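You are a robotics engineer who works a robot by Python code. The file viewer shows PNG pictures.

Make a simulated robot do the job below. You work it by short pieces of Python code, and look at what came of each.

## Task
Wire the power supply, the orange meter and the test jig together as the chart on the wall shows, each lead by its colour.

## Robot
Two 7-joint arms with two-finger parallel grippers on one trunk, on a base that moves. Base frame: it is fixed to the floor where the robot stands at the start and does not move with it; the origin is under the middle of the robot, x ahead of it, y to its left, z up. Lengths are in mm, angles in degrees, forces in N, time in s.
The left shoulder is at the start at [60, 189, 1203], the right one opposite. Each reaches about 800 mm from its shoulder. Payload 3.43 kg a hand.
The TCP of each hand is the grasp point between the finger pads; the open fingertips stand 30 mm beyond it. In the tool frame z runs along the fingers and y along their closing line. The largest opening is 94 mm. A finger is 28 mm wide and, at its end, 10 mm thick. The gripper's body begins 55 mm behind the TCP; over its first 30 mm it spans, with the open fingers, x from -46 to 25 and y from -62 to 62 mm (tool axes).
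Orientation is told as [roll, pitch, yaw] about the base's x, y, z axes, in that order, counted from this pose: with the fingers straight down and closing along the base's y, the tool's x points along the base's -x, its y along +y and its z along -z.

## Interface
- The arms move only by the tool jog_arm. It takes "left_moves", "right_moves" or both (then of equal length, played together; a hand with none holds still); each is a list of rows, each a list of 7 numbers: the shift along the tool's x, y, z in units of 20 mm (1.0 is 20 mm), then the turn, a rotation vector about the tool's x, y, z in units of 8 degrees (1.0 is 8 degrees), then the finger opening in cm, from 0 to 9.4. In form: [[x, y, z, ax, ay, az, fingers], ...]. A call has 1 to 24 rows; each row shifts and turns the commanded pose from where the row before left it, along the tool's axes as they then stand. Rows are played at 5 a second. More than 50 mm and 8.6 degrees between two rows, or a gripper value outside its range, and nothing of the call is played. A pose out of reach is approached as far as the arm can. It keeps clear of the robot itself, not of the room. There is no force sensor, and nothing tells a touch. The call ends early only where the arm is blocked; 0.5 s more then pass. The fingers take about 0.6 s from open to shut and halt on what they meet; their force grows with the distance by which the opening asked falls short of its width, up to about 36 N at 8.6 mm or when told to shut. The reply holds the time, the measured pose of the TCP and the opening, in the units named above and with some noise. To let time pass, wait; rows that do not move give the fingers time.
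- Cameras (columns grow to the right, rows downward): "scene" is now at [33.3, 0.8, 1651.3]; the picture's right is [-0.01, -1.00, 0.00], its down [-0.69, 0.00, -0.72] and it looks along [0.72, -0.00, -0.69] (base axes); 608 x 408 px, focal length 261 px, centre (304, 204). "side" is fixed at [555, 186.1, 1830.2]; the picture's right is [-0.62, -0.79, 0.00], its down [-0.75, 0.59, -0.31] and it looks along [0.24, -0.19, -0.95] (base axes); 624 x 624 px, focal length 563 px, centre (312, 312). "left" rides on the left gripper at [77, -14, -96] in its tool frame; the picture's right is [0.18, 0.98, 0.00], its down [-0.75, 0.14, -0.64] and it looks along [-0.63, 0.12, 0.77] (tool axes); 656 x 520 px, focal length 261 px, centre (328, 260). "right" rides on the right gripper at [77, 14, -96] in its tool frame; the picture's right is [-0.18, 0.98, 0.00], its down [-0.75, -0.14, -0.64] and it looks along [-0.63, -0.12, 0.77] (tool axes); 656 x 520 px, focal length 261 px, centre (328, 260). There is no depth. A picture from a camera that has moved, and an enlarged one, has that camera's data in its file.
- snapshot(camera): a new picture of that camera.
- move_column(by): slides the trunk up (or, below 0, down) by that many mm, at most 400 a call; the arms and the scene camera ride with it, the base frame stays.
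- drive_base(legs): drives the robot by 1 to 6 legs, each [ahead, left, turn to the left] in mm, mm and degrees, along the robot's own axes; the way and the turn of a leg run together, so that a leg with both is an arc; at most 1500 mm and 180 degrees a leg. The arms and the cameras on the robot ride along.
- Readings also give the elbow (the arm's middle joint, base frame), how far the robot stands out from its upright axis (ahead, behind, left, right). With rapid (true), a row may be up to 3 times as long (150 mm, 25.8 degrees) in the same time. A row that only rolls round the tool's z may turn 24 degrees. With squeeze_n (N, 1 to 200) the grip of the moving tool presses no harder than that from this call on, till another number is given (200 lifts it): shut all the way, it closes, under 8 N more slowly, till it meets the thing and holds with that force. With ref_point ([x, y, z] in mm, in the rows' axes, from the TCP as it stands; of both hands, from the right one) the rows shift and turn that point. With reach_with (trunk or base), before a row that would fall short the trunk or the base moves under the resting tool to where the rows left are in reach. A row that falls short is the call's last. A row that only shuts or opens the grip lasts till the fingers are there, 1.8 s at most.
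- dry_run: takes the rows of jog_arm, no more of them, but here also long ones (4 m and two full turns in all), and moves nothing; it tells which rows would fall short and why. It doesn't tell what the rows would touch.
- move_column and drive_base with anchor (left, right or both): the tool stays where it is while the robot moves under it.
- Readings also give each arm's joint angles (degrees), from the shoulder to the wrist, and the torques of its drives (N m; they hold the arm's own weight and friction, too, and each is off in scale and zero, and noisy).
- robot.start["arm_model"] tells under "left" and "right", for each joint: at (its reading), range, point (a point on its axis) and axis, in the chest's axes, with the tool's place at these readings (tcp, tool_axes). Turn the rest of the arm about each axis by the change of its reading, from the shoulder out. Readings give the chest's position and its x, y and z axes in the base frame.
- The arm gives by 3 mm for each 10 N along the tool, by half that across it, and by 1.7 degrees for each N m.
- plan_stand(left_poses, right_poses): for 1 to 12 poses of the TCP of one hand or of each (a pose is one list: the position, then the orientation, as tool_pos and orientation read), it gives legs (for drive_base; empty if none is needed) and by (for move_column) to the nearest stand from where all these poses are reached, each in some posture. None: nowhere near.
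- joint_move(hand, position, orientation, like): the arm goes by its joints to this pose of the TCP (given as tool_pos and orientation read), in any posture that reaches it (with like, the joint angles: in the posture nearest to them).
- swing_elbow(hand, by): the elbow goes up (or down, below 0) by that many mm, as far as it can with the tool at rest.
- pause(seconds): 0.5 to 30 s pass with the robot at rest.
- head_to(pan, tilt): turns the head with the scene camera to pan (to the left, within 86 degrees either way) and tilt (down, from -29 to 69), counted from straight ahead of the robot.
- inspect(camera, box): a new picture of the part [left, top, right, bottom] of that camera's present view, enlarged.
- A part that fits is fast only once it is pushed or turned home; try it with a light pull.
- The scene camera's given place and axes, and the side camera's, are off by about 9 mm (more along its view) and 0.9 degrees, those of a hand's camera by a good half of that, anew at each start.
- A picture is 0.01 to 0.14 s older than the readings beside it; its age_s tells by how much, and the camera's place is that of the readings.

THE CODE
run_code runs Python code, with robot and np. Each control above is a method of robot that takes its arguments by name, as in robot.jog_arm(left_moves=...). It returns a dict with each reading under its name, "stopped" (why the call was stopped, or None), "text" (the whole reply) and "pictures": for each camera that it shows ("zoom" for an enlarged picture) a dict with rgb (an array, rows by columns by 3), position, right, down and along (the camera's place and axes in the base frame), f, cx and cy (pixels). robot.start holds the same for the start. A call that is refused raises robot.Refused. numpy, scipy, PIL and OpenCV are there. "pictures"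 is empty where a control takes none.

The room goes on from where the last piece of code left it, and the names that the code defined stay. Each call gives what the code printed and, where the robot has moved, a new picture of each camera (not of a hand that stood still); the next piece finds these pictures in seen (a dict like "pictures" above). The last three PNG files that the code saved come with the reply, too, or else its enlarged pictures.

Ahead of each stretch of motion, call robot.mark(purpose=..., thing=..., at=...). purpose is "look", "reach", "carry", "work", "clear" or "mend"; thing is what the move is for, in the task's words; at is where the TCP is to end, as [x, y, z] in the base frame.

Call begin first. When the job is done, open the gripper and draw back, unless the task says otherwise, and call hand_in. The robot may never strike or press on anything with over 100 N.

Request:
begin()

```text
The code runs in /workdir/runs/start0.
time: 0.0
left_tool_pos: [323.1, 434.4, 1045.9]
left_orientation: [0.0, 0.1, 0.0]
left_finger_gap: 94.1
left_joint angles: [43.0, 17.2, 22.3, 105.7, 0.0, 34.7, -43.0]
left_joint torques: [-2.26, -10.55, -8.23, -3.38, -0.14, -0.12, 0.2]
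left_elbow: [189.0, 306.4, 1454.4]
right_tool_pos: [310.0, -162.1, 957.8]
right_orientation: [0.0, 0.1, 0.0]
right_finger_gap: 93.8
right_joint angles: [-5.8, 17.9, 31.9, 125.3, 0.0, 4.9, 5.8]
right_joint torques: [0.23, -8.32, -5.92, -0.4, -0.04, 0.15, 0.02]
right_elbow: [254.2, -171.1, 1431.3]
trunk travel left (down, up): [-775.0, 215.0]
robot x, y, heading: [-1.8, 0.7, -0.1]
stands out: [378.0, 230.0, 495.0, 260.0]
chest position: [0.9, 1.3, 1202.6]
chest axes: [[1.0, 0.0, -0.0011], [0.0, 1.0, -0.0008], [0.0011, 0.0008, 1.0]]
head pan, tilt: [-0.3, 43.8]
at 0 s; pictures: scene, right, left, side
```

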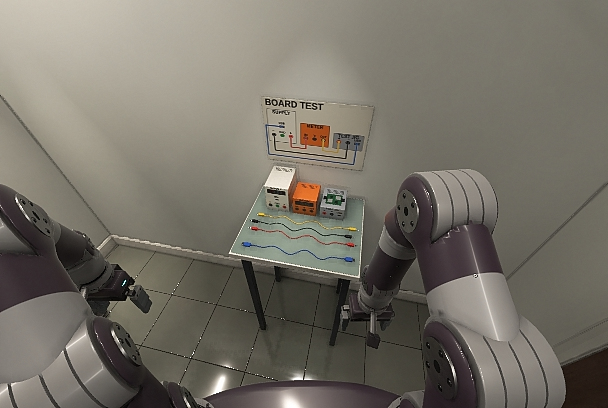

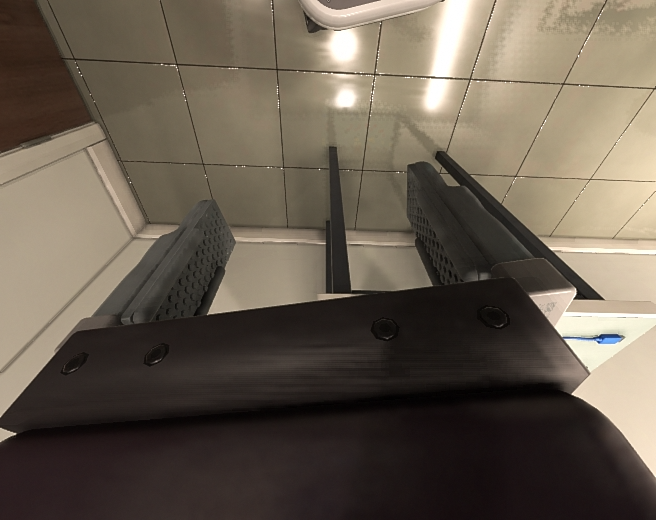

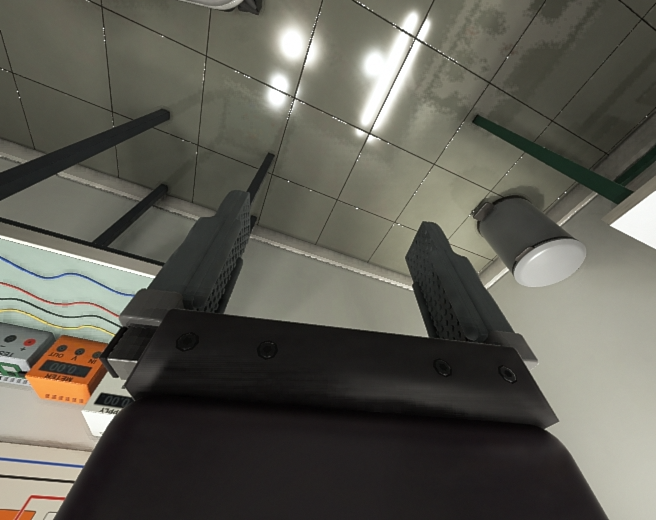

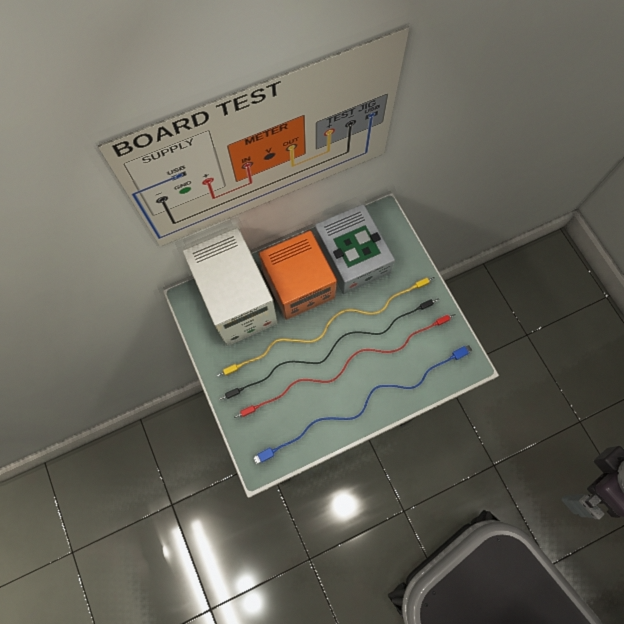

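```python
import json
print({k:v for k,v in robot.start.items() if k not in('pictures','text')})
from PIL import Image
def save(p,name,scale=1):
    im=Image.fromarray(p['rgb'])
    if scale!=1: im=im.resize((int(im.width*scale),int(im.height*scale)),Image.LANCZOS)
    im.save(name)
r=robot.inspect(camera='scene',box=[255,90,385,180]); z1=r['pictures']['zoom']; save(z1,'a.png')
print({k:v for k,v in z1.items() if k!='rgb'}, z1['rgb'].shape)
r=robot.inspect(camera='scene',box=[255,160,355,230]); z2=r['pictures']['zoom']; save(z2,'b.png')
r=robot.inspect(camera='side',box=[90,20,420,260]); z3=r['pictures']['zoom']; save(z3,'c.png')
```

```text
{'stopped': None, 'time': 0.0, 'left_tool_pos': [323.1, 434.4, 1045.9], 'left_orientation': [0.0, 0.1, 0.0], 'left_finger_gap': 94.1, 'left_joint angles': [43.0, 17.2, 22.3, 105.7, 0.0, 34.7, -43.0], 'left_joint torques': [-2.26, -10.55, -8.23, -3.38, -0.14, -0.12, 0.2], 'left_elbow': [189.0, 306.4, 1454.4], 'right_tool_pos': [310.0, -162.1, 957.8], 'right_orientation': [0.0, 0.1, 0.0], 'right_finger_gap': 93.8, 'right_joint angles': [-5.8, 17.9, 31.9, 125.3, 0.0, 4.9, 5.8], 'right_joint torques': [0.23, -8.32, -5.92, -0.4, -0.04, 0.15, 0.02], 'right_elbow': [254.2, -171.1, 1431.3], 'trunk travel left (down, up)': [-775.0, 215.0], 'robot x, y, heading': [-1.8, 0.7, -0.1], 'stands out': [378.0, 230.0, 495.0, 260.0], 'chest position': [0.9, 1.3, 1202.6], 'chest axes': [[1.0, 0.0, -0.0011], [0.0, 1.0, -0.0008], [0.0011, 0.0008, 1.0]], 'head pan, tilt': [-0.3, 43.8], 'arm_model': {'left': {'at': [42.97, 17.21, 22.34, 105.75, 0.0, 34.7, -42.97], 'range': [[-129.0, 129.0], [-18.0, 155.0], [-26.0, 95.0], [2.0, 147.0], [-164.0, 164.0], [-115.0, 55.0], [-172.0, 172.0]], 'point': [[58.8, 188.0, -99.4], [58.7, 187.9, 0.6], [92.8, 219.8, 152.3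], [186.3, 306.8, 252.8], [243.2, 359.9, 201.5], [320.0, 431.4, 50.5], [320.1, 431.4, -19.5]], 'axis': [[-0.0011, -0.0008, 1.0], [-0.6816, 0.7317, -0.0002], [-0.6816, 0.7317, -0.0002], [-0.6816, 0.7317, -0.0002], [-0.4175, -0.3887, 0.8213], [-0.6816, 0.7318, -0.0002], [-0.0011, -0.0008, 1.0]], 'slides': [False, False, False, False, False, False, False], 'tcp': [320.3, 431.6, -154.5], 'tool_axes': [[-1.0, 0.0, -0.0011], [0.0, 1.0, 0.0008], [0.0011, 0.0008, -1.0]]}, 'right': {'at': [-5.83, 17.86, 31.93, 125.34, -0.01, 4.87, 5.84], 'range': [[-129.0, 129.0], [-18.0, 155.0], [-26.0, 95.0], [2.0, 147.0], [-164.0, 164.0], [-115.0, 55.0], [-172.0, 172.0]], 'point': [[58.8, -189.7, -99.7], [58.7, -189.8, 0.3], [106.9, -184.9, 151.5], [249.8, -170.4, 227.6], [291.5, -166.1, 144.4], [307.2, -164.3, -38.9], [307.3, -164.3, -108.9]], 'axis': [[0.0011, 0.0008, -1.0], [-0.1016, 0.9948, 0.0007], [-0.1016, 0.9948, 0.0007], [-0.1016, 0.9948, 0.0007], [0.0854, 0.0094, -0.9963], [-0.1019, 0.9948, 0.0006], [0.001, 0.0007, -1.0]], 'slides': [False, False, False, False, False, False, False], 'tcp': [307.4, -164.2, -243.9], 'tool_axes': [[-1.0, 0.0, -0.001], [-0.0001, 1.0, 0.0007], [0.001, 0.0007, -1.0]]}}}
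{'position': array([3.3300e+01, 8.0000e-01, 1.6513e+03]), 'right': array([-5.2e-03, -1.0e+00,  8.0e-04]), 'down': array([-0.6933,  0.003 , -0.7207]), 'along': array([ 0.7206, -0.0043, -0.6933]), 'f': 1182.0, 'cx': 231.5, 'cy': 516.8, 'age_s': 0.038} (408, 608, 3)
at 0 s; pictures: a.png, b.png, c.png
```

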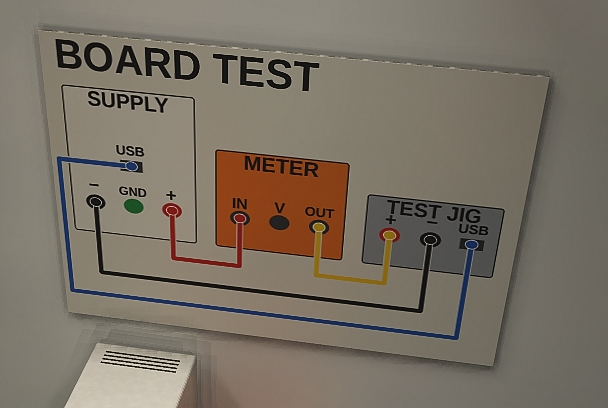

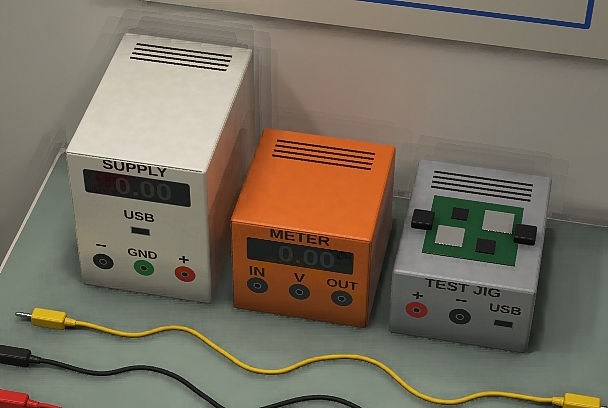

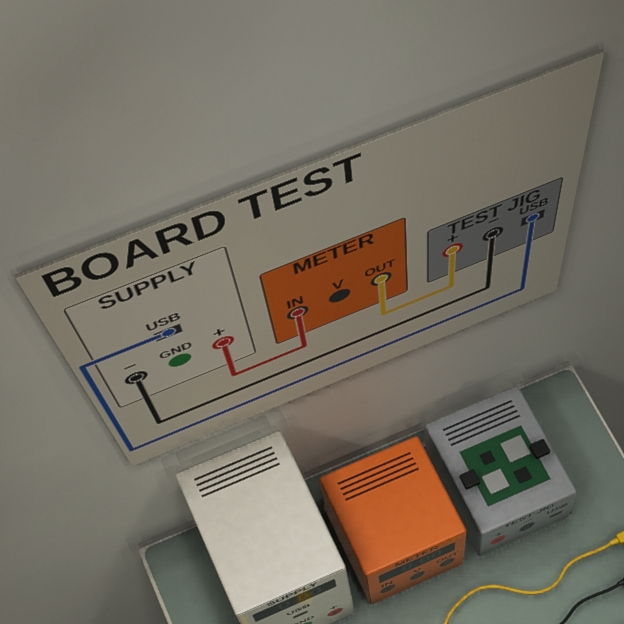

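```python
def zoom(cam,box,name=None):
    z=robot.inspect(camera=cam,box=list(box))['pictures']['zoom']
    if name: save(z,name)
    return z
sA=zoom('side',[195,350,315,480],'a.png')
sB=zoom('side',[385,260,505,380],'b.png')
sC=zoom('scene',[222,200,372,290],'c.png')
for z in (sA,sB,sC): print({k:v for k,v in z.items() if k!='rgb'}, z['rgb'].shape)
print({k:{a:b for a,b in v.items() if a!='rgb'} for k,v in robot.start['pictures'].items()})
```

```text
{'position': array([ 555. ,  186.1, 1830.2]), 'right': array([-0.6169, -0.7871,  0.    ]), 'down': array([-0.7493,  0.5872, -0.3062]), 'along': array([ 0.241 , -0.1889, -0.952 ]), 'f': 2701.1, 'cx': 585.6, 'cy': -182.4, 'age_s': 0.027} (624, 624, 3)
{'position': array([ 555. ,  186.1, 1830.2]), 'right': array([-0.6169, -0.7871,  0.    ]), 'down': array([-0.7493,  0.5872, -0.3062]), 'along': array([ 0.241 , -0.1889, -0.952 ]), 'f': 2926.1, 'cx': -379.6, 'cy': 270.4, 'age_s': 0.027} (624, 624, 3)
{'position': array([3.3300e+01, 8.0000e-01, 1.6513e+03]), 'right': array([-5.2e-03, -1.0e+00,  8.0e-04]), 'down': array([-0.6933,  0.003 , -0.7207]), 'along': array([ 0.7206, -0.0043, -0.6933]), 'f': 1056.8, 'cx': 332.4, 'cy': 37.8, 'age_s': 0.038} (408, 608, 3)
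{'scene': {'position': array([3.3300e+01, 8.0000e-01, 1.6513e+03]), 'right': array([-5.2e-03, -1.0e+00,  8.0e-04]), 'down': array([-0.6933,  0.003 , -0.7207]), 'along': array([ 0.7206, -0.0043, -0.6933]), 'f': 260.7, 'cx': 304.0, 'cy': 204.0, 'age_s': 0.038}, 'right': {'position': array([ 233.5, -148.7, 1053.3]), 'right': array([ 0.1854,  0.9827, -0.0014]), 'down': array([ 0.7553, -0.1415,  0.64  ]), 'along': array([ 0.6287, -0.1197, -0.7684]), 'f': 261.0, 'cx': 328.0, 'cy': 260.0, 'age_s': 0.029}, 'left': {'position': array([ 246.2,  419.6, 1144. ]), 'right': array([-1.854e-01,  9.826e-01,  2.000e-04]), 'down': array([0.7536, 0.1421, 0.6419]), 'along': array([ 0.6307,  0.1191, -0.7669]), 'f': 261.0, 'cx': 328.0, 'cy': 260.0, 'age_s': 0.016}, 'side': {'position': array([ 555. ,  186.1, 1830.2]), 'right': array([-0.6169, -0.7871,  0.    ]), 'down': array([-0.7493,  0.5872, -0.3062]), 'along': array([ 0.241 , -0.1889, -0.952 ]), 'f': 562.7, 'cx': 312.0, 'cy': 312.0, 'age_s': 0.027}}
at 0 s; pictures: a.png, b.png, c.png
```

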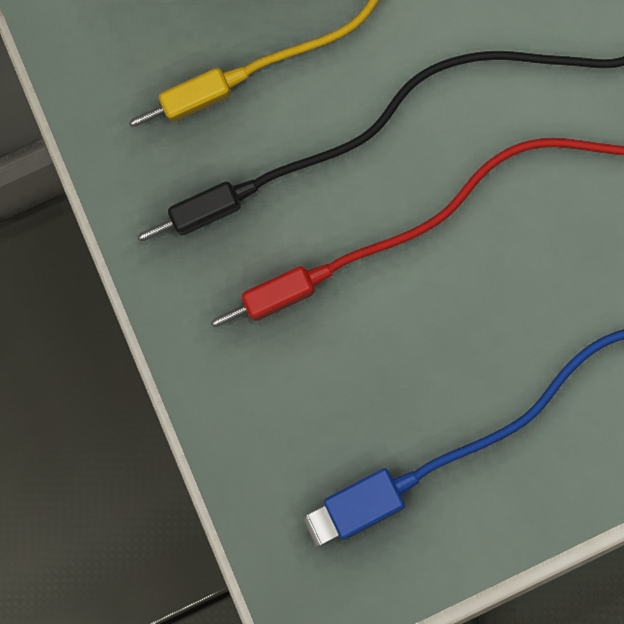

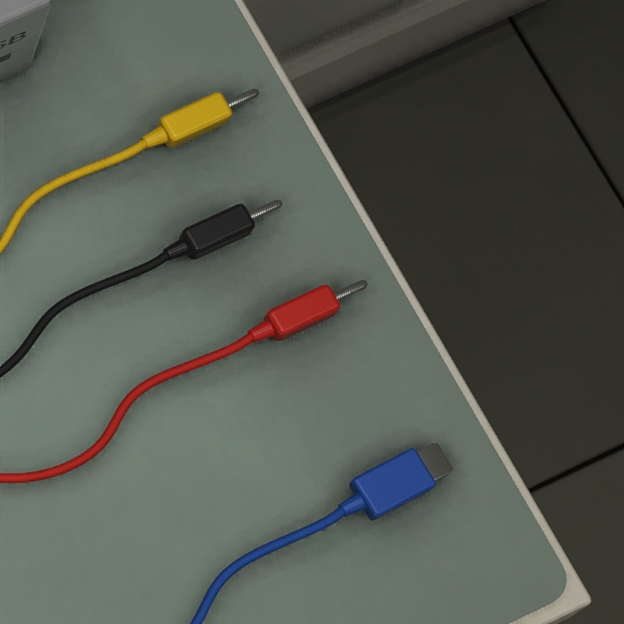

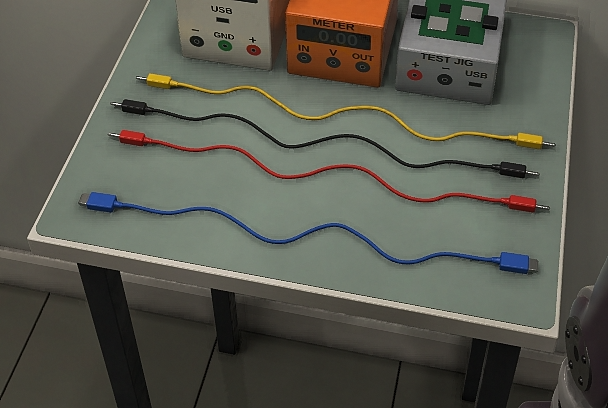

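```python
cL=zoom('scene',[225,200,326,268],'a.png')
cR=zoom('scene',[275,212,376,280],'b.png')
sF=zoom('side',[205,265,309,369],'c.png')
```

```text
at 0 s; pictures: a.png, b.png, c.png
```

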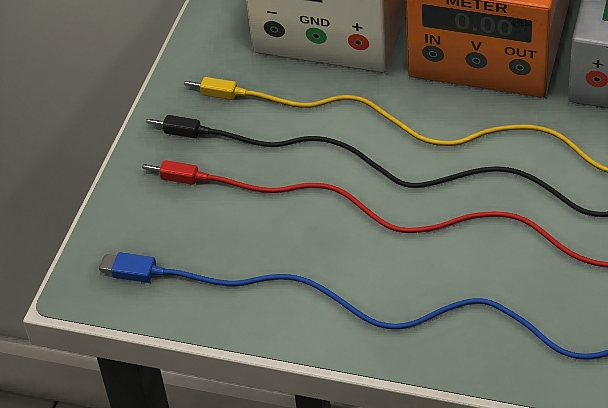

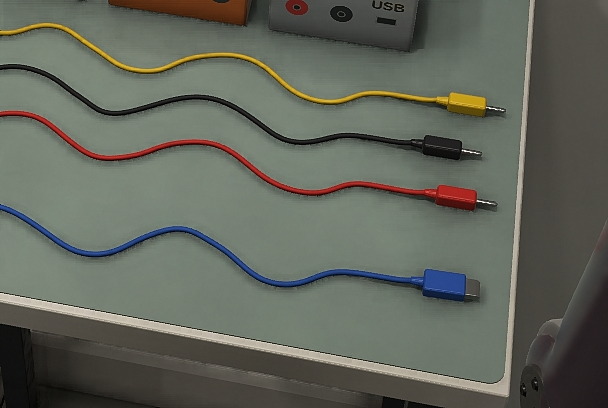

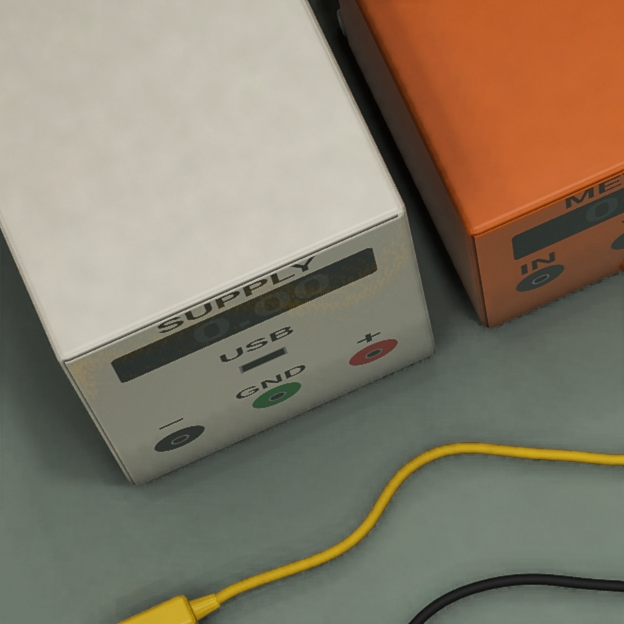

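```python
sG=zoom('side',[295,220,399,324],'a.png')
cF=zoom('scene',[257,163,358,231],'b.png')
sT=zoom('side',[150,170,510,530],'c.png')
```

```text
at 0 s; pictures: a.png, b.png, c.png
```

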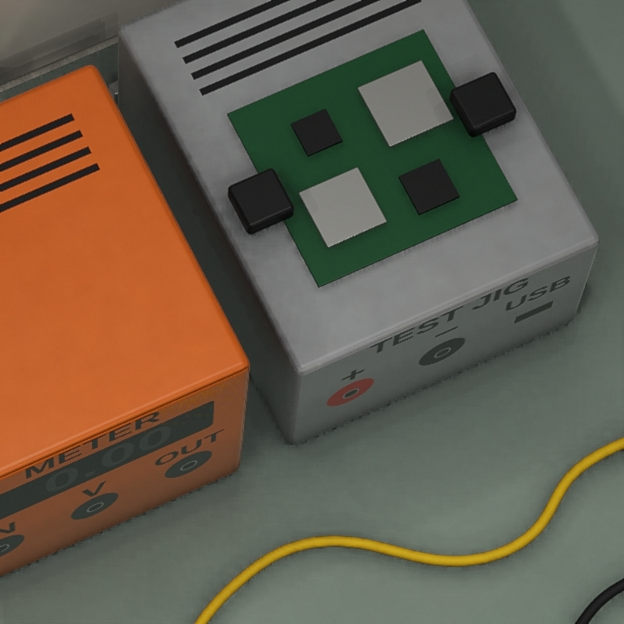

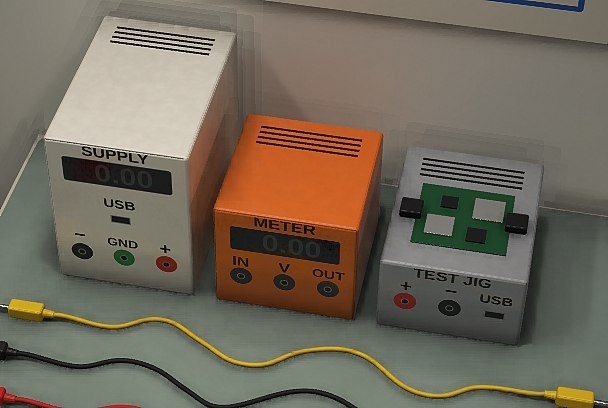

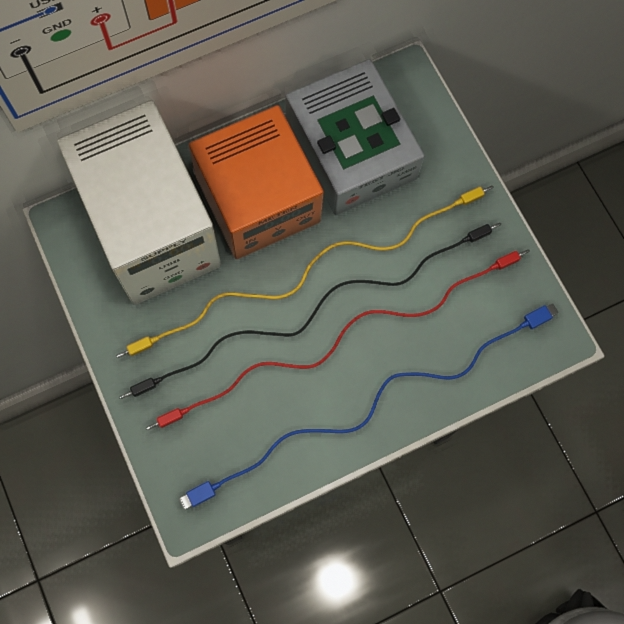

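```python
np.set_printoptions(precision=1,suppress=True,linewidth=150)
def ray(p,uv):
    d=p['along']+p['right']*(uv[0]-p['cx'])/p['f']+p['down']*(uv[1]-p['cy'])/p['f']
    return np.array(p['position'],float),d/np.linalg.norm(d)
def tri(obs):
    A=np.zeros((3,3));b=np.zeros(3);rs=[ray(p,uv) for p,uv in obs]
    for o,d in rs:
        M=np.eye(3)-np.outer(d,d);A+=M;b+=M@o
    X=np.linalg.solve(A,b)
    return X,[round(float(np.linalg.norm(np.cross(X-o,d))),1) for o,d in rs]
def proj(p,X):
    v=np.array(X,float)-p['position']
    z=v@p['along'];return np.array([p['cx']+p['f']*(v@p['right'])/z,p['cy']+p['f']*(v@p['down'])/z])
def onz(p,uv,z):
    o,d=ray(p,uv);return o+d*(z-o[2])/d[2]
OBS={
'S-':[(cF,(82,251)),(sF,(180,439))],
'SG':[(cF,(124,257.5)),(sF,(277,396))],
'S+':[(cF,(166.5,264)),(sF,(374,352.5))],
'SU':[(cF,(121,220)),(sF,(263.5,360))],
'MIN':[(cF,(241,275.5)),(sF,(540.5,279))],
'MV':[(cF,(284,282)),(sG,(95,507))],
'MOUT':[(cF,(328,289)),(sG,(188.5,465))],
'J+':[(cF,(404.5,301)),(sG,(350.5,393))],
'J-':[(cF,(450,308)),(sG,(442,352))],
'JU':[(cF,(494.5,315.5)),(sG,(533.5,312))],
'S_tl':[(cF,(45,139)),(sF,(63,361))],
'S_tr':[(cF,(189,159)),(sF,(403,213))],
'S_bl':[(cF,(60,273)),(sF,(132,485))],
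'S_br':[(cF,(192,294)),(sF,(434,355))],
'M_tl':[(cF,(214,209)),(sF,(473,235))],
'M_tr':[(cF,(362,230)),(sG,(248,367))],
'M_bl':[(cF,(217,299)),(sF,(487,326))],
'M_br':[(cF,(353,319)),(sG,(240,471))],
'J_tl':[(cF,(381,261)),(sG,(299,371))],
'J_tr':[(cF,(528,284)),(sG,(598,240))],
'J_bl':[(cF,(377,323)),(sG,(293,445))],
'J_br':[(cF,(517,345)),(sG,(579,317))],
'yL_tip':[(cL,(185,85)),(sA,(131,123))],
'kL_tip':[(cL,(146,122)),(sA,(139,238))],
'rL_tip':[(cL,(143,167)),(sA,(212,324))],
'yR_tip':[(cR,(506,111)),(sB,(258,92))],
'kR_tip':[(cR,(482,154)),(sB,(281,203))],
'rR_tip':[(cR,(497,206)),(sB,(366,284))],
'yL_rel':[(cL,(247,94)),(sA,(246,73))],
'kL_rel':[(cL,(211,131)),(sA,(256,185))],
'rL_rel':[(cL,(209,178)),(sA,(331,270))],
'bL_rel':[(cL,(168,272)),(sA,(417,478))],
'yR_rel':[(cR,(436,100)),(sB,(145,142))],
'kR_rel':[(cR,(412,143)),(sB,(166,255))],
'rR_rel':[(cR,(424,193)),(sB,(251,336))],
'bR_rel':[(cR,(411,279)),(sB,(341,510))],
'T_nl':[(cL,(23,319)),(sT,(169,567))],
'T_nr':[(cR,(511,398)),(sT,(604,355))],
}
P0={}
for k,o in OBS.items():
    X,e=tri(o);P0[k]=X;print(k,X,e)
```

```text
S- [842.2 136.5 870.4] [4.1, 4.1]
SG [835.3 106.  870.5] [3.9, 3.9]
S+ [828.4  75.4 870.7] [3.8, 3.8]
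SU [835.7 105.8 906.7] [3.7, 3.7]
MIN [816.1  22.5 871.1] [3.5, 3.5]
MV [809.   -7.8 871.6] [3.5, 3.5]
MOUT [802.3 -38.4 871.2] [3.3, 3.3]
J+ [790.  -91.2 871.7] [3.3, 3.3]
J- [ 783.4 -121.9  871.3] [3.0, 3.0]
JU [ 776.1 -152.1  871.3] [3.1, 3.1]
S_tl [849.2 153.7 969.2] [3.8, 3.8]
S_tr [827.1  56.5 969.7] [2.6, 2.6]
S_bl [847.6 155.  843. ] [4.5, 4.5]
S_br [824.   58.3 844.5] [3.6, 3.6]
M_tl [822.1  39.8 929.5] [3.7, 3.7]
M_tr [800.8 -58.4 928.4] [1.5, 1.5]
M_bl [822.1  39.9 841.4] [4.0, 4.0]
M_br [797.8 -56.2 845.1] [2.9, 2.9]
J_tl [796.5 -73.9 904.4] [3.5, 3.5]
J_tr [ 774.6 -171.1  903.4] [2.7, 2.7]
J_bl [794.1 -73.7 845.3] [3.6, 3.6]
J_br [ 771.6 -170.3  846.6] [3.8, 3.8]
yL_tip [814.1 200.1 841.9] [4.3, 4.3]
kL_tip [777.  222.4 843.2] [4.3, 4.3]
rL_tip [735.5 219.  842.9] [3.7, 3.7]
yR_tip [ 714.4 -227.7  848.7] [2.7, 2.7]
kR_tip [ 678.  -206.1  848.4] [2.5, 2.5]
rR_tip [ 637.2 -210.   846.9] [2.6, 2.6]
yL_rel [802.8 154.9 844. ] [3.6, 3.6]
kL_rel [766.4 176.4 845. ] [3.4, 3.4]
rL_rel [724.6 173.1 843.8] [3.3, 3.3]
bL_rel [647.  191.7 841.9] [2.1, 2.1]
yR_rel [ 724.9 -182.6  848.4] [3.3, 3.3]
kR_rel [ 688.8 -161.8  846.7] [2.6, 2.6]
rR_rel [ 647.9 -165.1  846.8] [2.9, 2.9]
bR_rel [ 582.4 -148.6  846.7] [2.1, 2.1]
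T_nl [615.5 278.2 836.1] [3.0, 3.0]
T_nr [ 507.2 -198.9  836.6] [1.9, 1.9]
at 0 s; pictures: none, as the robot has not moved
```

```python
from scipy.spatial.transform import Rotation as Rot
from scipy.optimize import least_squares
sp=robot.start['pictures']
print('left corner',onz(sp['scene'],(108,248),0),'wall foot',onz(sp['scene'],(230,266),0),onz(sp['scene'],(420,303),0))
print('left wall',onz(sp['scene'],(90,262),0))
print('bin',onz(sp['left'],(490,215),0),'green leg',onz(sp['left'],(474,119),0))
print('right corner',onz(sp['right'],(143,226),0),onz(sp['right'],(100,125),0))
print('legs',onz(sp['scene'],(263,329),0),onz(sp['scene'],(332,345),0), onz(sp['right'],(333,148),0),onz(sp['right'],(440,154),0))
for uv in [(490,518),(440,550),(398,595),(520,530),(590,610)]:
    print('base',uv,onz(sp['side'],uv,100),onz(sp['side'],uv,250))
R0=np.array([[-1,0,0],[0,1,0],[0,0,-1.]])
def rpy2R(o): return Rot.from_euler('xyz',o,degrees=True).as_matrix()@R0
def R2rpy(R): return Rot.from_matrix(R@R0.T).as_euler('xyz',degrees=True)
def toolR(yaw,tilt): return rpy2R([0,-tilt,yaw])
print(np.round(toolR(-13,25),2).T.tolist())
AM=robot.start['arm_model']
def fk(hand,q,pts=False):
    m=AM[hand];R=np.eye(3);t=np.zeros(3);PP=[]
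    for i in range(7):
        a=np.array(m['axis'][i]);a=a/np.linalg.norm(a);p=np.array(m['point'][i])
        PP.append(R@p+t)
        Ri=Rot.from_rotvec(a*np.radians(q[i]-m['at'][i])).as_matrix()
        t=R@(p-Ri@p)+t;R=R@Ri
    T=R@np.array(m['tcp'])+t;RR=R@np.array(m['tool_axes']).T
    return (T,RR,np.array(PP)) if pts else (T,RR)
def ik(hand,p,R,q0,w=0.02):
    rg=np.array(AM[hand]['range'])
    q0=np.clip(q0,rg[:,0]+1e-3,rg[:,1]-1e-3)
    mid=rg.mean(1);hw=(rg[:,1]-rg[:,0])/2
    def f(q):
        T,RR=fk(hand,q)
        return np.r_[T-p,Rot.from_matrix(RR@R.T).as_rotvec()*300,0.5*((q-mid)/hw)**3]
    s=least_squares(f,q0,bounds=(rg[:,0],rg[:,1]))
    return s.x,np.linalg.norm(s.fun[:6])
yawT=-12.9
U=np.array([np.cos(np.radians(yawT)),np.sin(np.radians(yawT)),0]);V=np.array([-U[1],U[0],0]);Z=np.array([0,0,1.])
O=P0['MV'].copy();O[2]=0
for k in P0: print(k,np.array([(P0[k]-O)@U,(P0[k]-O)@V,P0[k][2]]))
print('robot',np.array([-O@U,-O@V]))
```

```text
left corner [1263.4 1515.4    0. ] wall foot [1097.1  535.9    0. ] [ 810.6 -764.7    0. ]
left wall [1136.3 1580.5    0. ]
bin [ 749.1 1338.1    0. ] green leg [ 369.3 1027.8    0. ]
right corner [  727.3 -1136.4     0. ] [  306.5 -1016.7     0. ]
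legs [651.5 246.2   0. ] [ 559.4 -167.     0. ] [ 544.7 -189.2    0. ] [644.5 219.3   0. ]
base (490, 518) [ 183.5 -176.4  100. ] [ 215.7 -144.9  250. ]
base (440, 550) [209.   -5.2 100. ] [239.   11.4 250. ]
base (398, 595) [195.  164.4 100. ] [226.2 166.3 250. ]
base (520, 530) [ 106.8 -221.7  100. ] [ 145.7 -186.4  250. ]
base (590, 610) [-160.3 -228.2  100. ] [ -98.3 -192.3  250. ]
[[-0.88, 0.2, -0.42], [0.22, 0.97, 0.0], [0.41, -0.1, -0.91]]
S- [  0.2 148.  870.4]
SG [  0.2 116.8 870.5]
S+ [  0.3  85.4 870.7]
SU [  0.7 116.7 906.7]
MIN [  0.2  31.1 871.1]
MV [  0.    0.  871.6]
MOUT [  0.3 -31.3 871.2]
J+ [  0.1 -85.5 871.7]
J- [   0.5 -117.   871.3]
JU [   0.2 -148.   871.3]
S_tl [  3.2 166.3 969.2]
S_tr [  3.3  66.7 969.7]
S_bl [  1.3 167.3 843. ]
S_br [ -0.1  67.8 844.5]
M_tl [  2.1  49.3 929.5]
M_tr [  3.3 -51.2 928.4]
M_bl [  2.2  49.4 841.4]
M_br [ -0.  -49.7 845.1]
J_tl [  2.6 -67.2 904.4]
J_tr [   2.9 -166.9  903.4]
J_bl [  0.2 -67.6 845.3]
J_br [  -0.1 -166.8  846.6]
yL_tip [-41.4 203.8 841.9]
kL_tip [-82.5 217.2 843.2]
rL_tip [-122.2  204.6  842.9]
yR_tip [ -43.1 -235.5  848.7]
kR_tip [ -83.4 -222.6  848.4]
rR_tip [-122.3 -235.4  846.9]
yL_rel [-42.3 157.2 844. ]
kL_rel [-82.6 170.  845. ]
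rL_rel [-122.6  157.5  843.8]
bL_rel [-202.4  158.3  841.9]
yR_rel [ -42.9 -189.2  848.4]
kR_rel [ -82.8 -177.   846.7]
rR_rel [-121.9 -189.3  846.8]
bR_rel [-189.4 -187.8  846.7]
T_nl [-252.5  235.5  836.1]
T_nr [-251.5 -253.7  836.6]
robot [-790.3 -173. ]
at 0 s; pictures: none, as the robot has not moved
```

```python
def poses_tab(tilt=25):
    L=[]
    for u in(-42,-122,-202):
        L.append((f'gL{u}',np.array([u,160,872.]),toolR(90,tilt)))
        L.append((f'gR{u}',np.array([u,-190,872.]),toolR(-90,tilt)))
    for v,z in((148,897),(0,897),(-148,897),(117,933)):
        L.append((f'in{v}',np.array([-30,v,z]),toolR(0,tilt)))
    L.append(('hi',np.array([-120,0,980]),toolR(0,tilt)))
    return L
for ub,by in((-560,0),(-560,100),(-600,0),(-600,-80),(-540,-80),(-540,60)):
    print('---',ub,by)
    for n,p,R in poses_tab():
        pc=p-np.array([ub,-200,1202.6+by])
        best=None
        for q5 in(-40,0,40):
            q,e=ik('left',pc,R,np.array([0,30,30,90,q5,20,0.]))
            if best is None or e<best[1]-0.05: best=(q,e)
        print(n,best[0],round(best[1],1))
```

```text
--- -560 0
gL-42 [ 10.5  63.6  13.3  73.8 -47.7  34.1 120.7] 0.0
gR-42 [ -11.3   66.1    8.1   77.  -131.3  -33.6   59. ] 0.0
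gL-122 [ 12.7  34.   60.2  61.2 -54.4  30.4 126.4] 0.0
gR-122 [ -13.6   57.6   11.4   97.8 -105.   -25.2   31.5] 0.0
gL-202 [ 15.9  19.4  73.4  72.6 -73.9  25.  144.9] 0.0
gR-202 [-17.   42.6  32.8 102.9 -76.9 -24.6   4.2] 0.0
in148 [ 22.6  54.5  13.2  91.8 -73.9  -9.7  53. ] 0.0
in0 [ 1.8 45.8 25.5 92.3 -5.3 -8.6  3.6] 0.0
in-148 [-19.5  33.5  56.1  61.5 -56.8   9.6  74.2] 0.0
in117 [ 18.5  48.1  12.6  97.7 -74.9  -8.   57.9] 0.0
hi [  2.3  19.3  33.7 114.   -5.  -11.9   2.8] 0.0
--- -560 100
gL-42 [ 10.5  79.9  16.   56.5 -49.5  33.1 122.9] 0.0
gR-42 [ -11.3   83.5    7.5   62.3 -128.7  -32.2   55.9] 0.0
gL-122 [ 12.7  53.9  62.7  41.3 -58.1  29.  130.6] 0.0
gR-122 [-13.6  74.8  12.   84.3 -96.1 -24.5  21.6] 0.0
gL-202 [ 15.9  66.2  24.8  94.7  63.3 -27.   12. ] 0.0
gR-202 [-17.   66.2  24.7  94.5 -62.9 -27.1 -11.2] 0.0
in148 [ 22.6  68.6  19.4  75.9 -53.4 -11.7  32.2] 0.0
in0 [  1.8  62.9  26.9  79.5  -3.2 -14.2   1.5] 0.0
in-148 [-19.5  66.5  22.4  76.2  42.7 -11.9 -24.3] 0.0
in117 [ 18.5  60.1  22.1  82.2 -43.5 -11.3  26.1] 0.0
hi [  2.3  34.7  42.7 101.1  -2.6 -23.4   0.3] 0.0
--- -600 0
gL-42 [  9.7  72.    6.5  63.7 -39.8  40.6 111.6] 0.0
gR-42 [ -10.4   71.6    7.8   62.5 -140.2  -40.6   69.2] 0.0
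gL-122 [ 11.5  46.1  42.6  64.2 -50.7  32.3 123.2] 0.0
gR-122 [ -12.3   61.7    8.9   88.7 -119.7  -28.5   46.5] 0.0
gL-202 [ 14.1  26.2  67.8  66.3 -62.8  27.4 134.4] 0.0
gR-202 [-15.1  51.8  18.5 103.1 -89.3 -24.1  15.8] 0.0
in148 [  20.6   62.7    3.7   86.7 -111.4   -9.2   92.8] 0.0
in0 [  1.6  51.5  20.8  84.4 -23.3  -1.8  21.8] 0.0
in-148 [-17.8  46.8  36.1  66.3 -47.   10.1  62.8] 0.0
in117 [  16.9   57.1    2.    93.2 -117.9   -8.   102.7] 0.0
hi [  2.1  26.   27.8 108.2  -7.5  -6.9   5.6] 0.0
--- -600 -80
gL-42 [  9.7  61.    5.1  71.3 -36.5  44.4 107.2] 0.0
gR-42 [ -10.4   59.6    8.5   68.7 -143.6  -44.6   73.7] 0.0
gL-122 [ 11.5  45.6  16.1  90.1 -49.3  33.  121.6] 0.0
gR-122 [ -12.3   49.4    8.6   94.5 -129.3  -32.3   57.6] 0.0
gL-202 [ 14.1  18.8  52.1  86.1 -57.5  29.  128.4] 0.0
gR-202 [ -15.1   38.1   17.2  109.8 -107.3  -25.4   35.6] 0.0
in148 [ 20.6  45.5  15.2  83.9  36.   14.7 -54. ] 0.0
in0 [ 1.6 41.1 16.9 91.4  7.3  5.7 -8.7] 0.0
in-148 [-17.8  44.1  15.8  85.9 -35.9  12.6  51.4] 0.0
in117 [ 16.9  40.1  13.7  88.5  27.5  15.5 -42. ] 0.0
hi [  2.1  18.1  17.6 114.4  10.5   5.  -12.3] 0.0
--- -540 -80
gL-42 [ 11.   50.1  11.4  87.3 -45.9  35.3 118. ] 0.0
gR-42 [ -11.8   51.6    8.4   88.9 -133.6  -34.9   62.2] 0.0
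gL-122 [ 13.4  23.6  47.   84.7 -54.7  30.2 125.9] 0.0
gR-122 [ -14.3   41.7   13.2  107.4 -113.3  -26.6   41.4] 0.0
gL-202 [ 17.    7.4  61.2  94.6 -70.2  25.4 139.7] 0.0
gR-202 [-18.1  25.2  33.2 113.4 -89.9 -23.7  19.7] 0.0
in148 [  23.7   43.     7.6  104.5 -100.4  -10.    78.9] 0.0
in0 [  1.9  31.6  23.3 103.5 -14.   -3.5  12.3] 0.0
in-148 [-20.5  26.8  37.1  87.5 -59.6   9.8  77.9] 0.0
in117 [  19.5   38.1    4.3  109.9 -115.9   -9.    98.4] 0.0
hi [  2.5   7.9  23.2 124.9 -49.7  -1.4  47.4] 0.0
--- -540 60
gL-42 [ 11.   62.5  34.6  56.  -50.6  32.4 123.8] 0.0
gR-42 [ -11.8   73.8    8.4   75.7 -122.3  -29.4   49. ] 0.0
gL-122 [ 13.4  40.9  68.1  50.7 -61.3  27.9 133.6] 0.0
gR-122 [-14.3  65.7  14.   94.1 -89.2 -24.2  14.8] 0.0
gL-202 [ 17.   51.4  37.8  96.3  62.7 -27.   11.5] 0.0
gR-202 [-18.1  51.5  37.5  96.1 -62.2 -27.1 -10.7] 0.0
in148 [ 23.7  59.1  21.6  85.2 -48.  -13.2  25.5] 0.0
in0 [  1.9  52.3  31.2  87.3  -3.  -15.8   1.3] 0.0
in-148 [-20.5  37.9  68.3  48.  -75.2   8.7  93.7] 0.0
in117 [ 19.5  50.7  24.4  90.4 -42.1 -12.2  23.7] 0.0
hi [  2.5  25.2  42.9 109.3  -2.9 -22.3   0.4] 0.0
at 0 s; pictures: none, as the robot has not moved
```

```python
hR=zoom('scene',[315,285,416,353],'a.png')
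hL=zoom('scene',[65,252,166,320],'b.png')
hS=zoom('side',[520,430,624,534],'c.png')
```

```text
at 0 s; pictures: a.png, b.png, c.png
```

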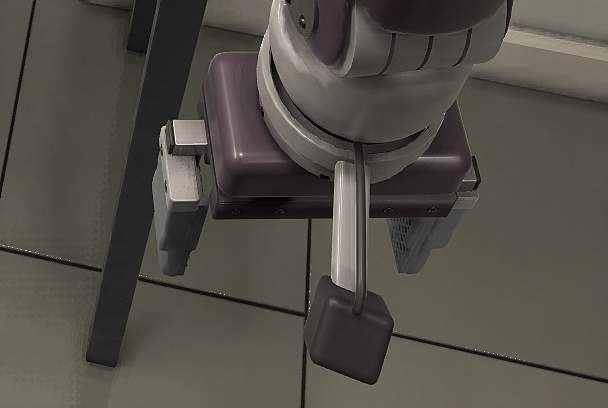

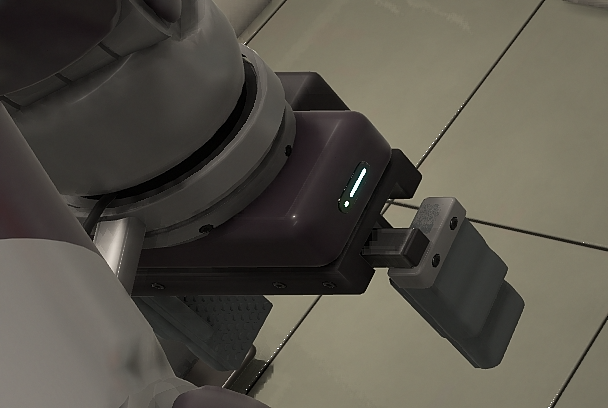

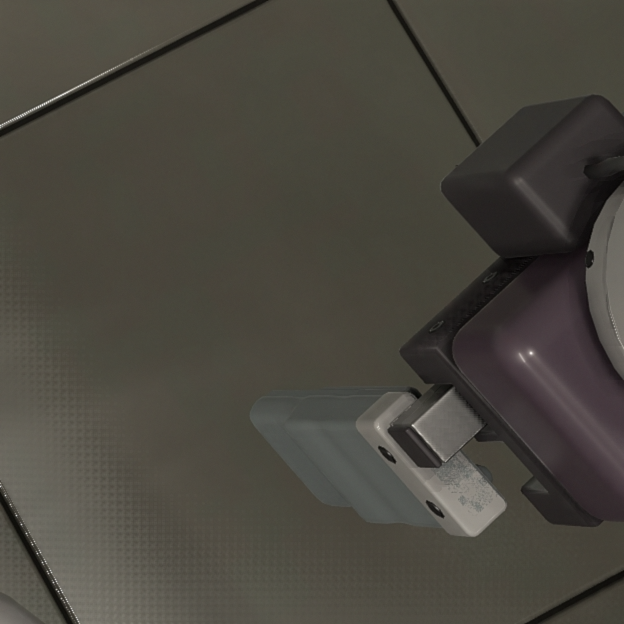

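```python
f1=zoom('left',[90,175,350,400],'a.png')
f2=zoom('left',[350,200,610,440],'b.png')
f3=zoom('right',[380,150,620,400],'c.png')
```

```text
at 0 s; pictures: a.png, b.png, c.png
```

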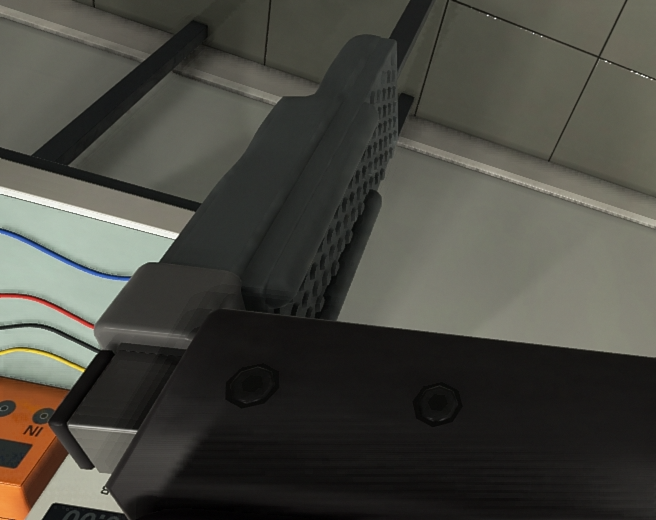

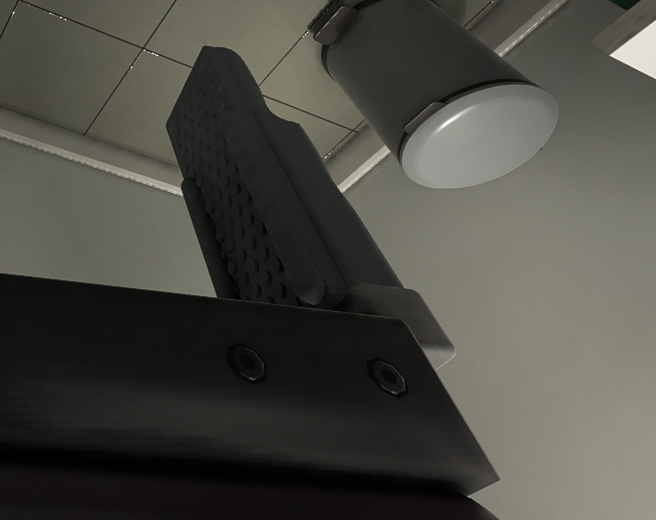

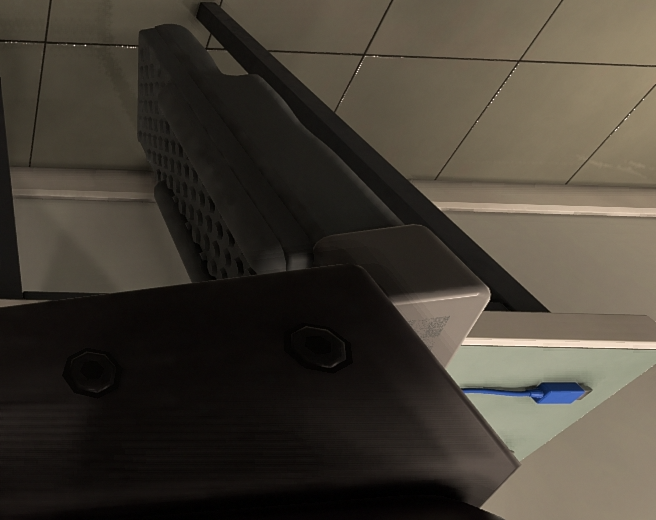

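```python
def brief(r):
    print('t',r['time'],'stop',r['stopped'],'| L',r['left_tool_pos'],r['left_orientation'],'gap',r['left_finger_gap'],'q',r['left_joint angles'],'| chest',r['chest position'],r['robot x, y, heading'])
tgt=O-525*U-200*V
th=np.radians(yawT)
c,s=np.cos(-th/2),np.sin(-th/2)
k=np.sin(th/2)/(th/2)
leg=[(c*tgt[0]-s*tgt[1])/k,(s*tgt[0]+c*tgt[1])/k,yawT]
print(tgt,leg)
endL=tgt+323*U+434*V+np.array([0,0,1046+90])
robot.mark(purpose='reach',thing='yellow lead',at=[float(x) for x in endL])
r=robot.drive_base(legs=[[float(x) for x in leg]]);brief(r)
r=robot.move_column(by=90);brief(r);print(r['text'])
```

```text
[252.6 -85.5   0. ] [np.float64(261.1362520468069), np.float64(-56.72817230197393), -12.9]
t 2.4 stop None | L [663.9, 262.5, 1046.3] [-0.1, 0.2, -12.8] gap 94.1 q [42.9, 17.3, 22.3, 105.7, 0.0, 34.9, -42.9] | chest [255.7, -86.0, 1203.0] [249.5, -88.3, -12.9]
t 4.0 stop None | L [663.9, 264.0, 1135.5] [-0.1, 0.1, -12.8] gap 94.1 q [42.9, 17.6, 22.1, 105.7, 0.0, 34.7, -42.9] | chest [254.9, -85.6, 1293.6] [249.4, -88.3, -12.9]
time: 4.0
left_tool_pos: [663.9, 264.0, 1135.5]
left_orientation: [-0.1, 0.1, -12.8]
left_finger_gap: 94.1
left_joint angles: [42.9, 17.6, 22.1, 105.7, 0.0, 34.7, -42.9]
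left_joint torques: [-2.21, -10.91, -8.72, -3.3, -0.13, -0.09, 0.19]
left_elbow: [504.5, 171.9, 1546.4]
right_tool_pos: [516.2, -313.5, 1047.5]
right_orientation: [-0.1, 0.2, -13.0]
right_finger_gap: 93.8
right_joint angles: [-5.8, 17.8, 32.0, 125.2, -0.6, 5.0, 6.4]
right_joint torques: [0.22, -8.73, -6.05, -0.08, -0.09, 0.24, 0.05]
right_elbow: [461.5, -306.0, 1517.9]
trunk travel left (down, up): [-865.0, 125.0]
robot x, y, heading: [249.4, -88.3, -12.9]
stands out: [379.0, 254.0, 495.0, 263.0]
chest position: [254.9, -85.6, 1293.6]
chest axes: [[0.9748, -0.2231, -0.0014], [0.2231, 0.9748, -0.0009], [0.0016, 0.0006, 1.0]]
head pan, tilt: [-0.3, 43.8]
at 4 s; pictures: scene, right, left, side
```

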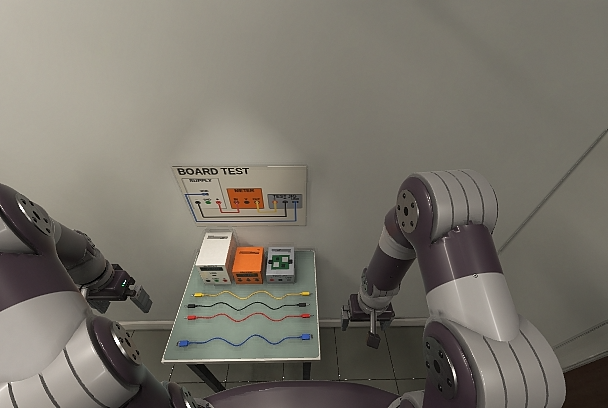

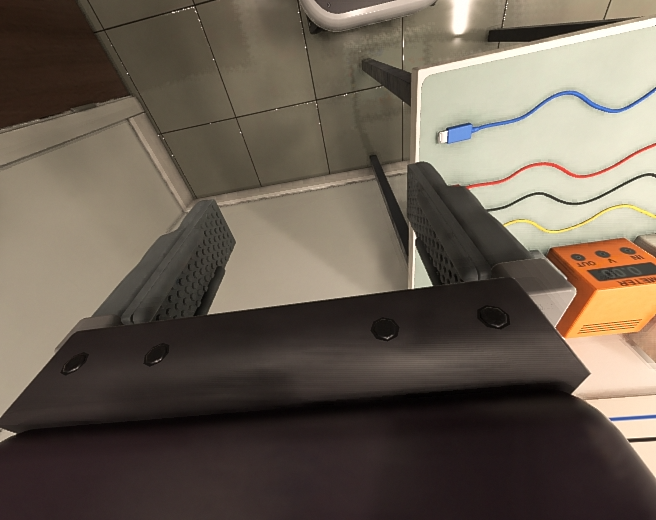

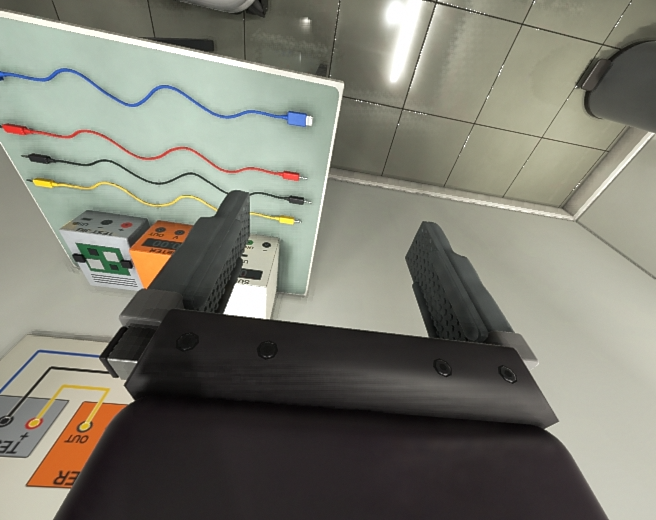

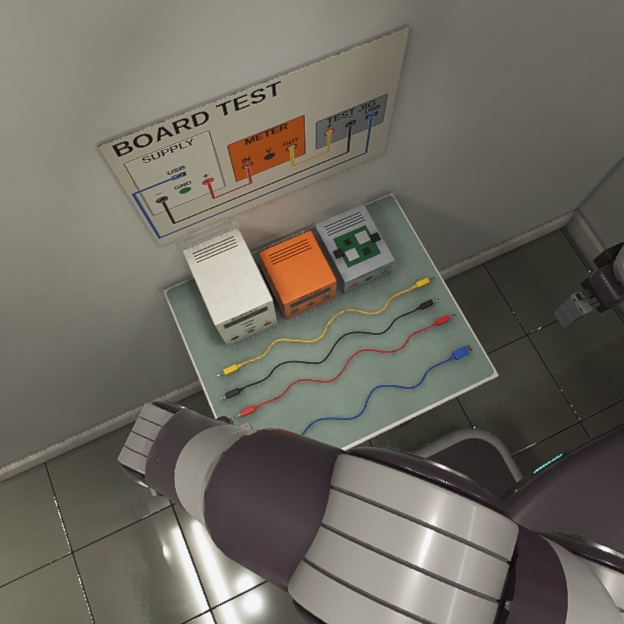

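```python
import cv2
from scipy import ndimage as ndi
from scipy.optimize import minimize
def T2B(u,v,z): return O+u*U+v*V+z*Z
def B2T(X): X=np.array(X,float); return np.array([(X-O)@U,(X-O)@V,X[2]])
def projN(p,X):
    v=X-np.array(p['position']);z=v@p['along']
    return p['cx']+p['f']*(v@p['right'])/z,p['cy']+p['f']*(v@p['down'])/z
def rect(p,C,ex,ey,w,h,res):
    xs=(np.arange(int(w/res))+.5)*res-w/2;ys=(np.arange(int(h/res))+.5)*res-h/2
    X=C+xs[None,:,None]*ex+ys[:,None,None]*ey
    a,b=projN(p,X)
    return cv2.remap(p['rgb'],(a-.5).astype(np.float32),(b-.5).astype(np.float32),cv2.INTER_CUBIC)
SZ={'scene':(608,408),'side':(624,624),'left':(656,520),'right':(656,520)}
def zoom_at(cam,full,X,k=6):
    W,H=SZ[cam];c=proj(full,X);w,h=W/k,H/k
    l=int(round(min(max(c[0]-w/2,0),W-w)));t=int(round(min(max(c[1]-h/2,0),H-h)))
    return zoom(cam,[l,t,min(W,int(l+w+.999)),min(H,int(t+h+.999))])
def ringfit(p,C,search=10,rad=(6.5,9.5)):
    res=.2;w=2*(search+11)
    im=rect(p,C,-V,-Z,w,w,res).astype(np.float32)
    g=cv2.GaussianBlur(im,(0,0),1.5)
    n=im.shape[0];best=None
    gx=cv2.Sobel(g,cv2.CV_32F,1,0);gy=cv2.Sobel(g,cv2.CV_32F,0,1)
    an=np.linspace(0,2*np.pi,72,endpoint=False);ca,sa=np.cos(an),np.sin(an)
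    def sc(x):
        xs=x[0]+x[2]*ca;ys=x[1]+x[2]*sa
        tot=np.stack([ndi.map_coordinates(gx[...,c],[ys,xs],order=1)*ca+ndi.map_coordinates(gy[...,c],[ys,xs],order=1)*sa for c in range(3)],1)
        m=tot.mean(0);d=m/(np.linalg.norm(m)+1e-6)
        t=tot@d
        return -np.mean(np.sign(t)*np.sqrt(np.abs(t)))
    c0=(n-1)/2;S=int(search/res)
    cand=[(sc((c0+i,c0+j,8/res)),i,j) for i in range(-S,S+1,4) for j in range(-S,S+1,4)]
    _,i,j=min(cand)
    s=minimize(sc,[c0+i,c0+j,8/res],method='Nelder-Mead',options=dict(xatol=.02,fatol=1e-4,initial_simplex=np.array([c0+i,c0+j,8/res])+np.vstack([np.zeros(3),2*np.eye(3)])))
    x=s.x;Xc=C-V*(x[0]-c0)*res-Z*(x[1]-c0)*res
    vis=np.clip(im,0,255).astype(np.uint8).copy()
    cv2.circle(vis,(int(x[0]*16),int(x[1]*16)),int(x[2]*16),(0,255,255),1,cv2.LINE_AA,4)
    return Xc,x[2]*res,-s.fun,vis
def tile(ims,name,cols=4):
    h=max(i.shape[0] for i in ims);w=max(i.shape[1] for i in ims);rows=(len(ims)+cols-1)//cols
    out=np.zeros((rows*h,min(cols,len(ims))*w,3),np.uint8)
    for k,i in enumerate(ims): out[(k//cols)*h:(k//cols)*h+i.shape[0],(k%cols)*w:(k%cols)*w+i.shape[1]]=i
    Image.fromarray(out).save(name)
full1=dict(seen)
OB=[]  # (cam, view id, picture, name, uv)
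vis=[]
def meas(cam,vid,p,names,search=10,P=None):
    for n in names:
        Xc,rad,sc,v=ringfit(p,(P or P0)[n],search)
        cv2.putText(v,f'{cam} {n}',(2,12),0,.45,(255,255,0),1);vis.append(v)
        OB.append((cam,vid,{k:x for k,x in p.items() if k!='rgb'},n,proj(p,Xc)))
        print(cam,vid,n,B2T(Xc),round(rad,2),round(sc,1))
SOCK=['S-','SG','S+','MIN','MV','MOUT','J+','J-']
meas('scene','c0',cF,SOCK)
meas('side','s0',sF,SOCK[:4]);meas('side','s0',sG,SOCK[4:])
c1F=zoom_at('scene',full1['scene'],P0['MV']+np.array([0,0,0]),5)
meas('scene','c1',c1F,SOCK,14)
l1J=zoom_at('left',full1['left'],P0['J+']);l1S=zoom_at('left',full1['left'],P0['S-']);r1M=zoom_at('right',full1['right'],P0['MV'])
meas('left','l1',l1J,['J-','J+','MOUT','MV'],14);meas('left','l1',l1S,['S-'],14);meas('right','r1',r1M,['MIN','MV','MOUT'],14)
tile(vis,'a.png',8);save(c1F,'b.png');tile([l1J['rgb'],r1M['rgb']],'c.png')
```

```text
scene c0 S- [  0.2 152.1 867.7] 7.94 16.9
scene c0 SG [  0.2 120.7 867.8] 7.84 14.2
scene c0 S+ [  0.3  89.3 867.9] 7.88 14.3
scene c0 MIN [  0.2  34.4 868.5] 7.94 11.2
scene c0 MV [ -0.    3.1 868.9] 7.86 11.0
scene c0 MOUT [  0.3 -28.2 868.8] 7.89 11.2
scene c0 J+ [  0.1 -82.8 869.3] 7.9 10.3
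scene c0 J- [   0.5 -114.   869.1] 7.88 13.5
side s0 S- [  0.2 144.5 878.2] 7.83 13.1
side s0 SG [  0.2 113.6 878. ] 7.75 11.6
side s0 S+ [  0.3  82.7 877.7] 7.8 11.2
side s0 MIN [  0.2  28.8 878.2] 7.87 8.5
side s0 MV [  0.   -2.1 878.6] 7.81 8.4
side s0 MOUT [  0.3 -33.2 877.5] 7.84 8.5
side s0 J+ [  0.1 -87.2 878. ] 7.88 7.4
side s0 J- [   0.5 -118.4  876.7] 7.83 9.3
scene c1 S- [  0.2 145.8 881.3] 7.84 14.8
scene c1 SG [  0.2 114.7 881.8] 7.81 13.3
scene c1 S+ [  0.3  83.6 882. ] 7.76 13.1
scene c1 MIN [  0.2  29.3 883.1] 7.87 9.5
scene c1 MV [ -0.   -1.7 883.9] 7.82 9.3
scene c1 MOUT [  0.3 -32.6 883.7] 7.82 9.3
scene c1 J+ [  0.1 -86.6 884.8] 7.87 8.2
scene c1 J- [   0.5 -117.4  884.5] 7.79 10.3
left l1 J- [   0.5 -122.5  883.9] 7.77 2.8
left l1 J+ [  0.1 -84.9 880.1] 7.34 10.8
left l1 MOUT [  0.3 -29.8 877.9] 8.09 3.3
left l1 MV [ -0.   -5.  879.6] 7.35 7.6
left l1 S- [  0.2 134.3 877.8] 7.35 9.2
right r1 MIN [  0.2  24.6 875.7] 7.97 5.3
right r1 MV [ -0.   14.5 858.9] 7.9 12.5
right r1 MOUT [  0.3 -16.3 858.7] 7.84 12.2
at 4 s; pictures: a.png, b.png, c.png
```

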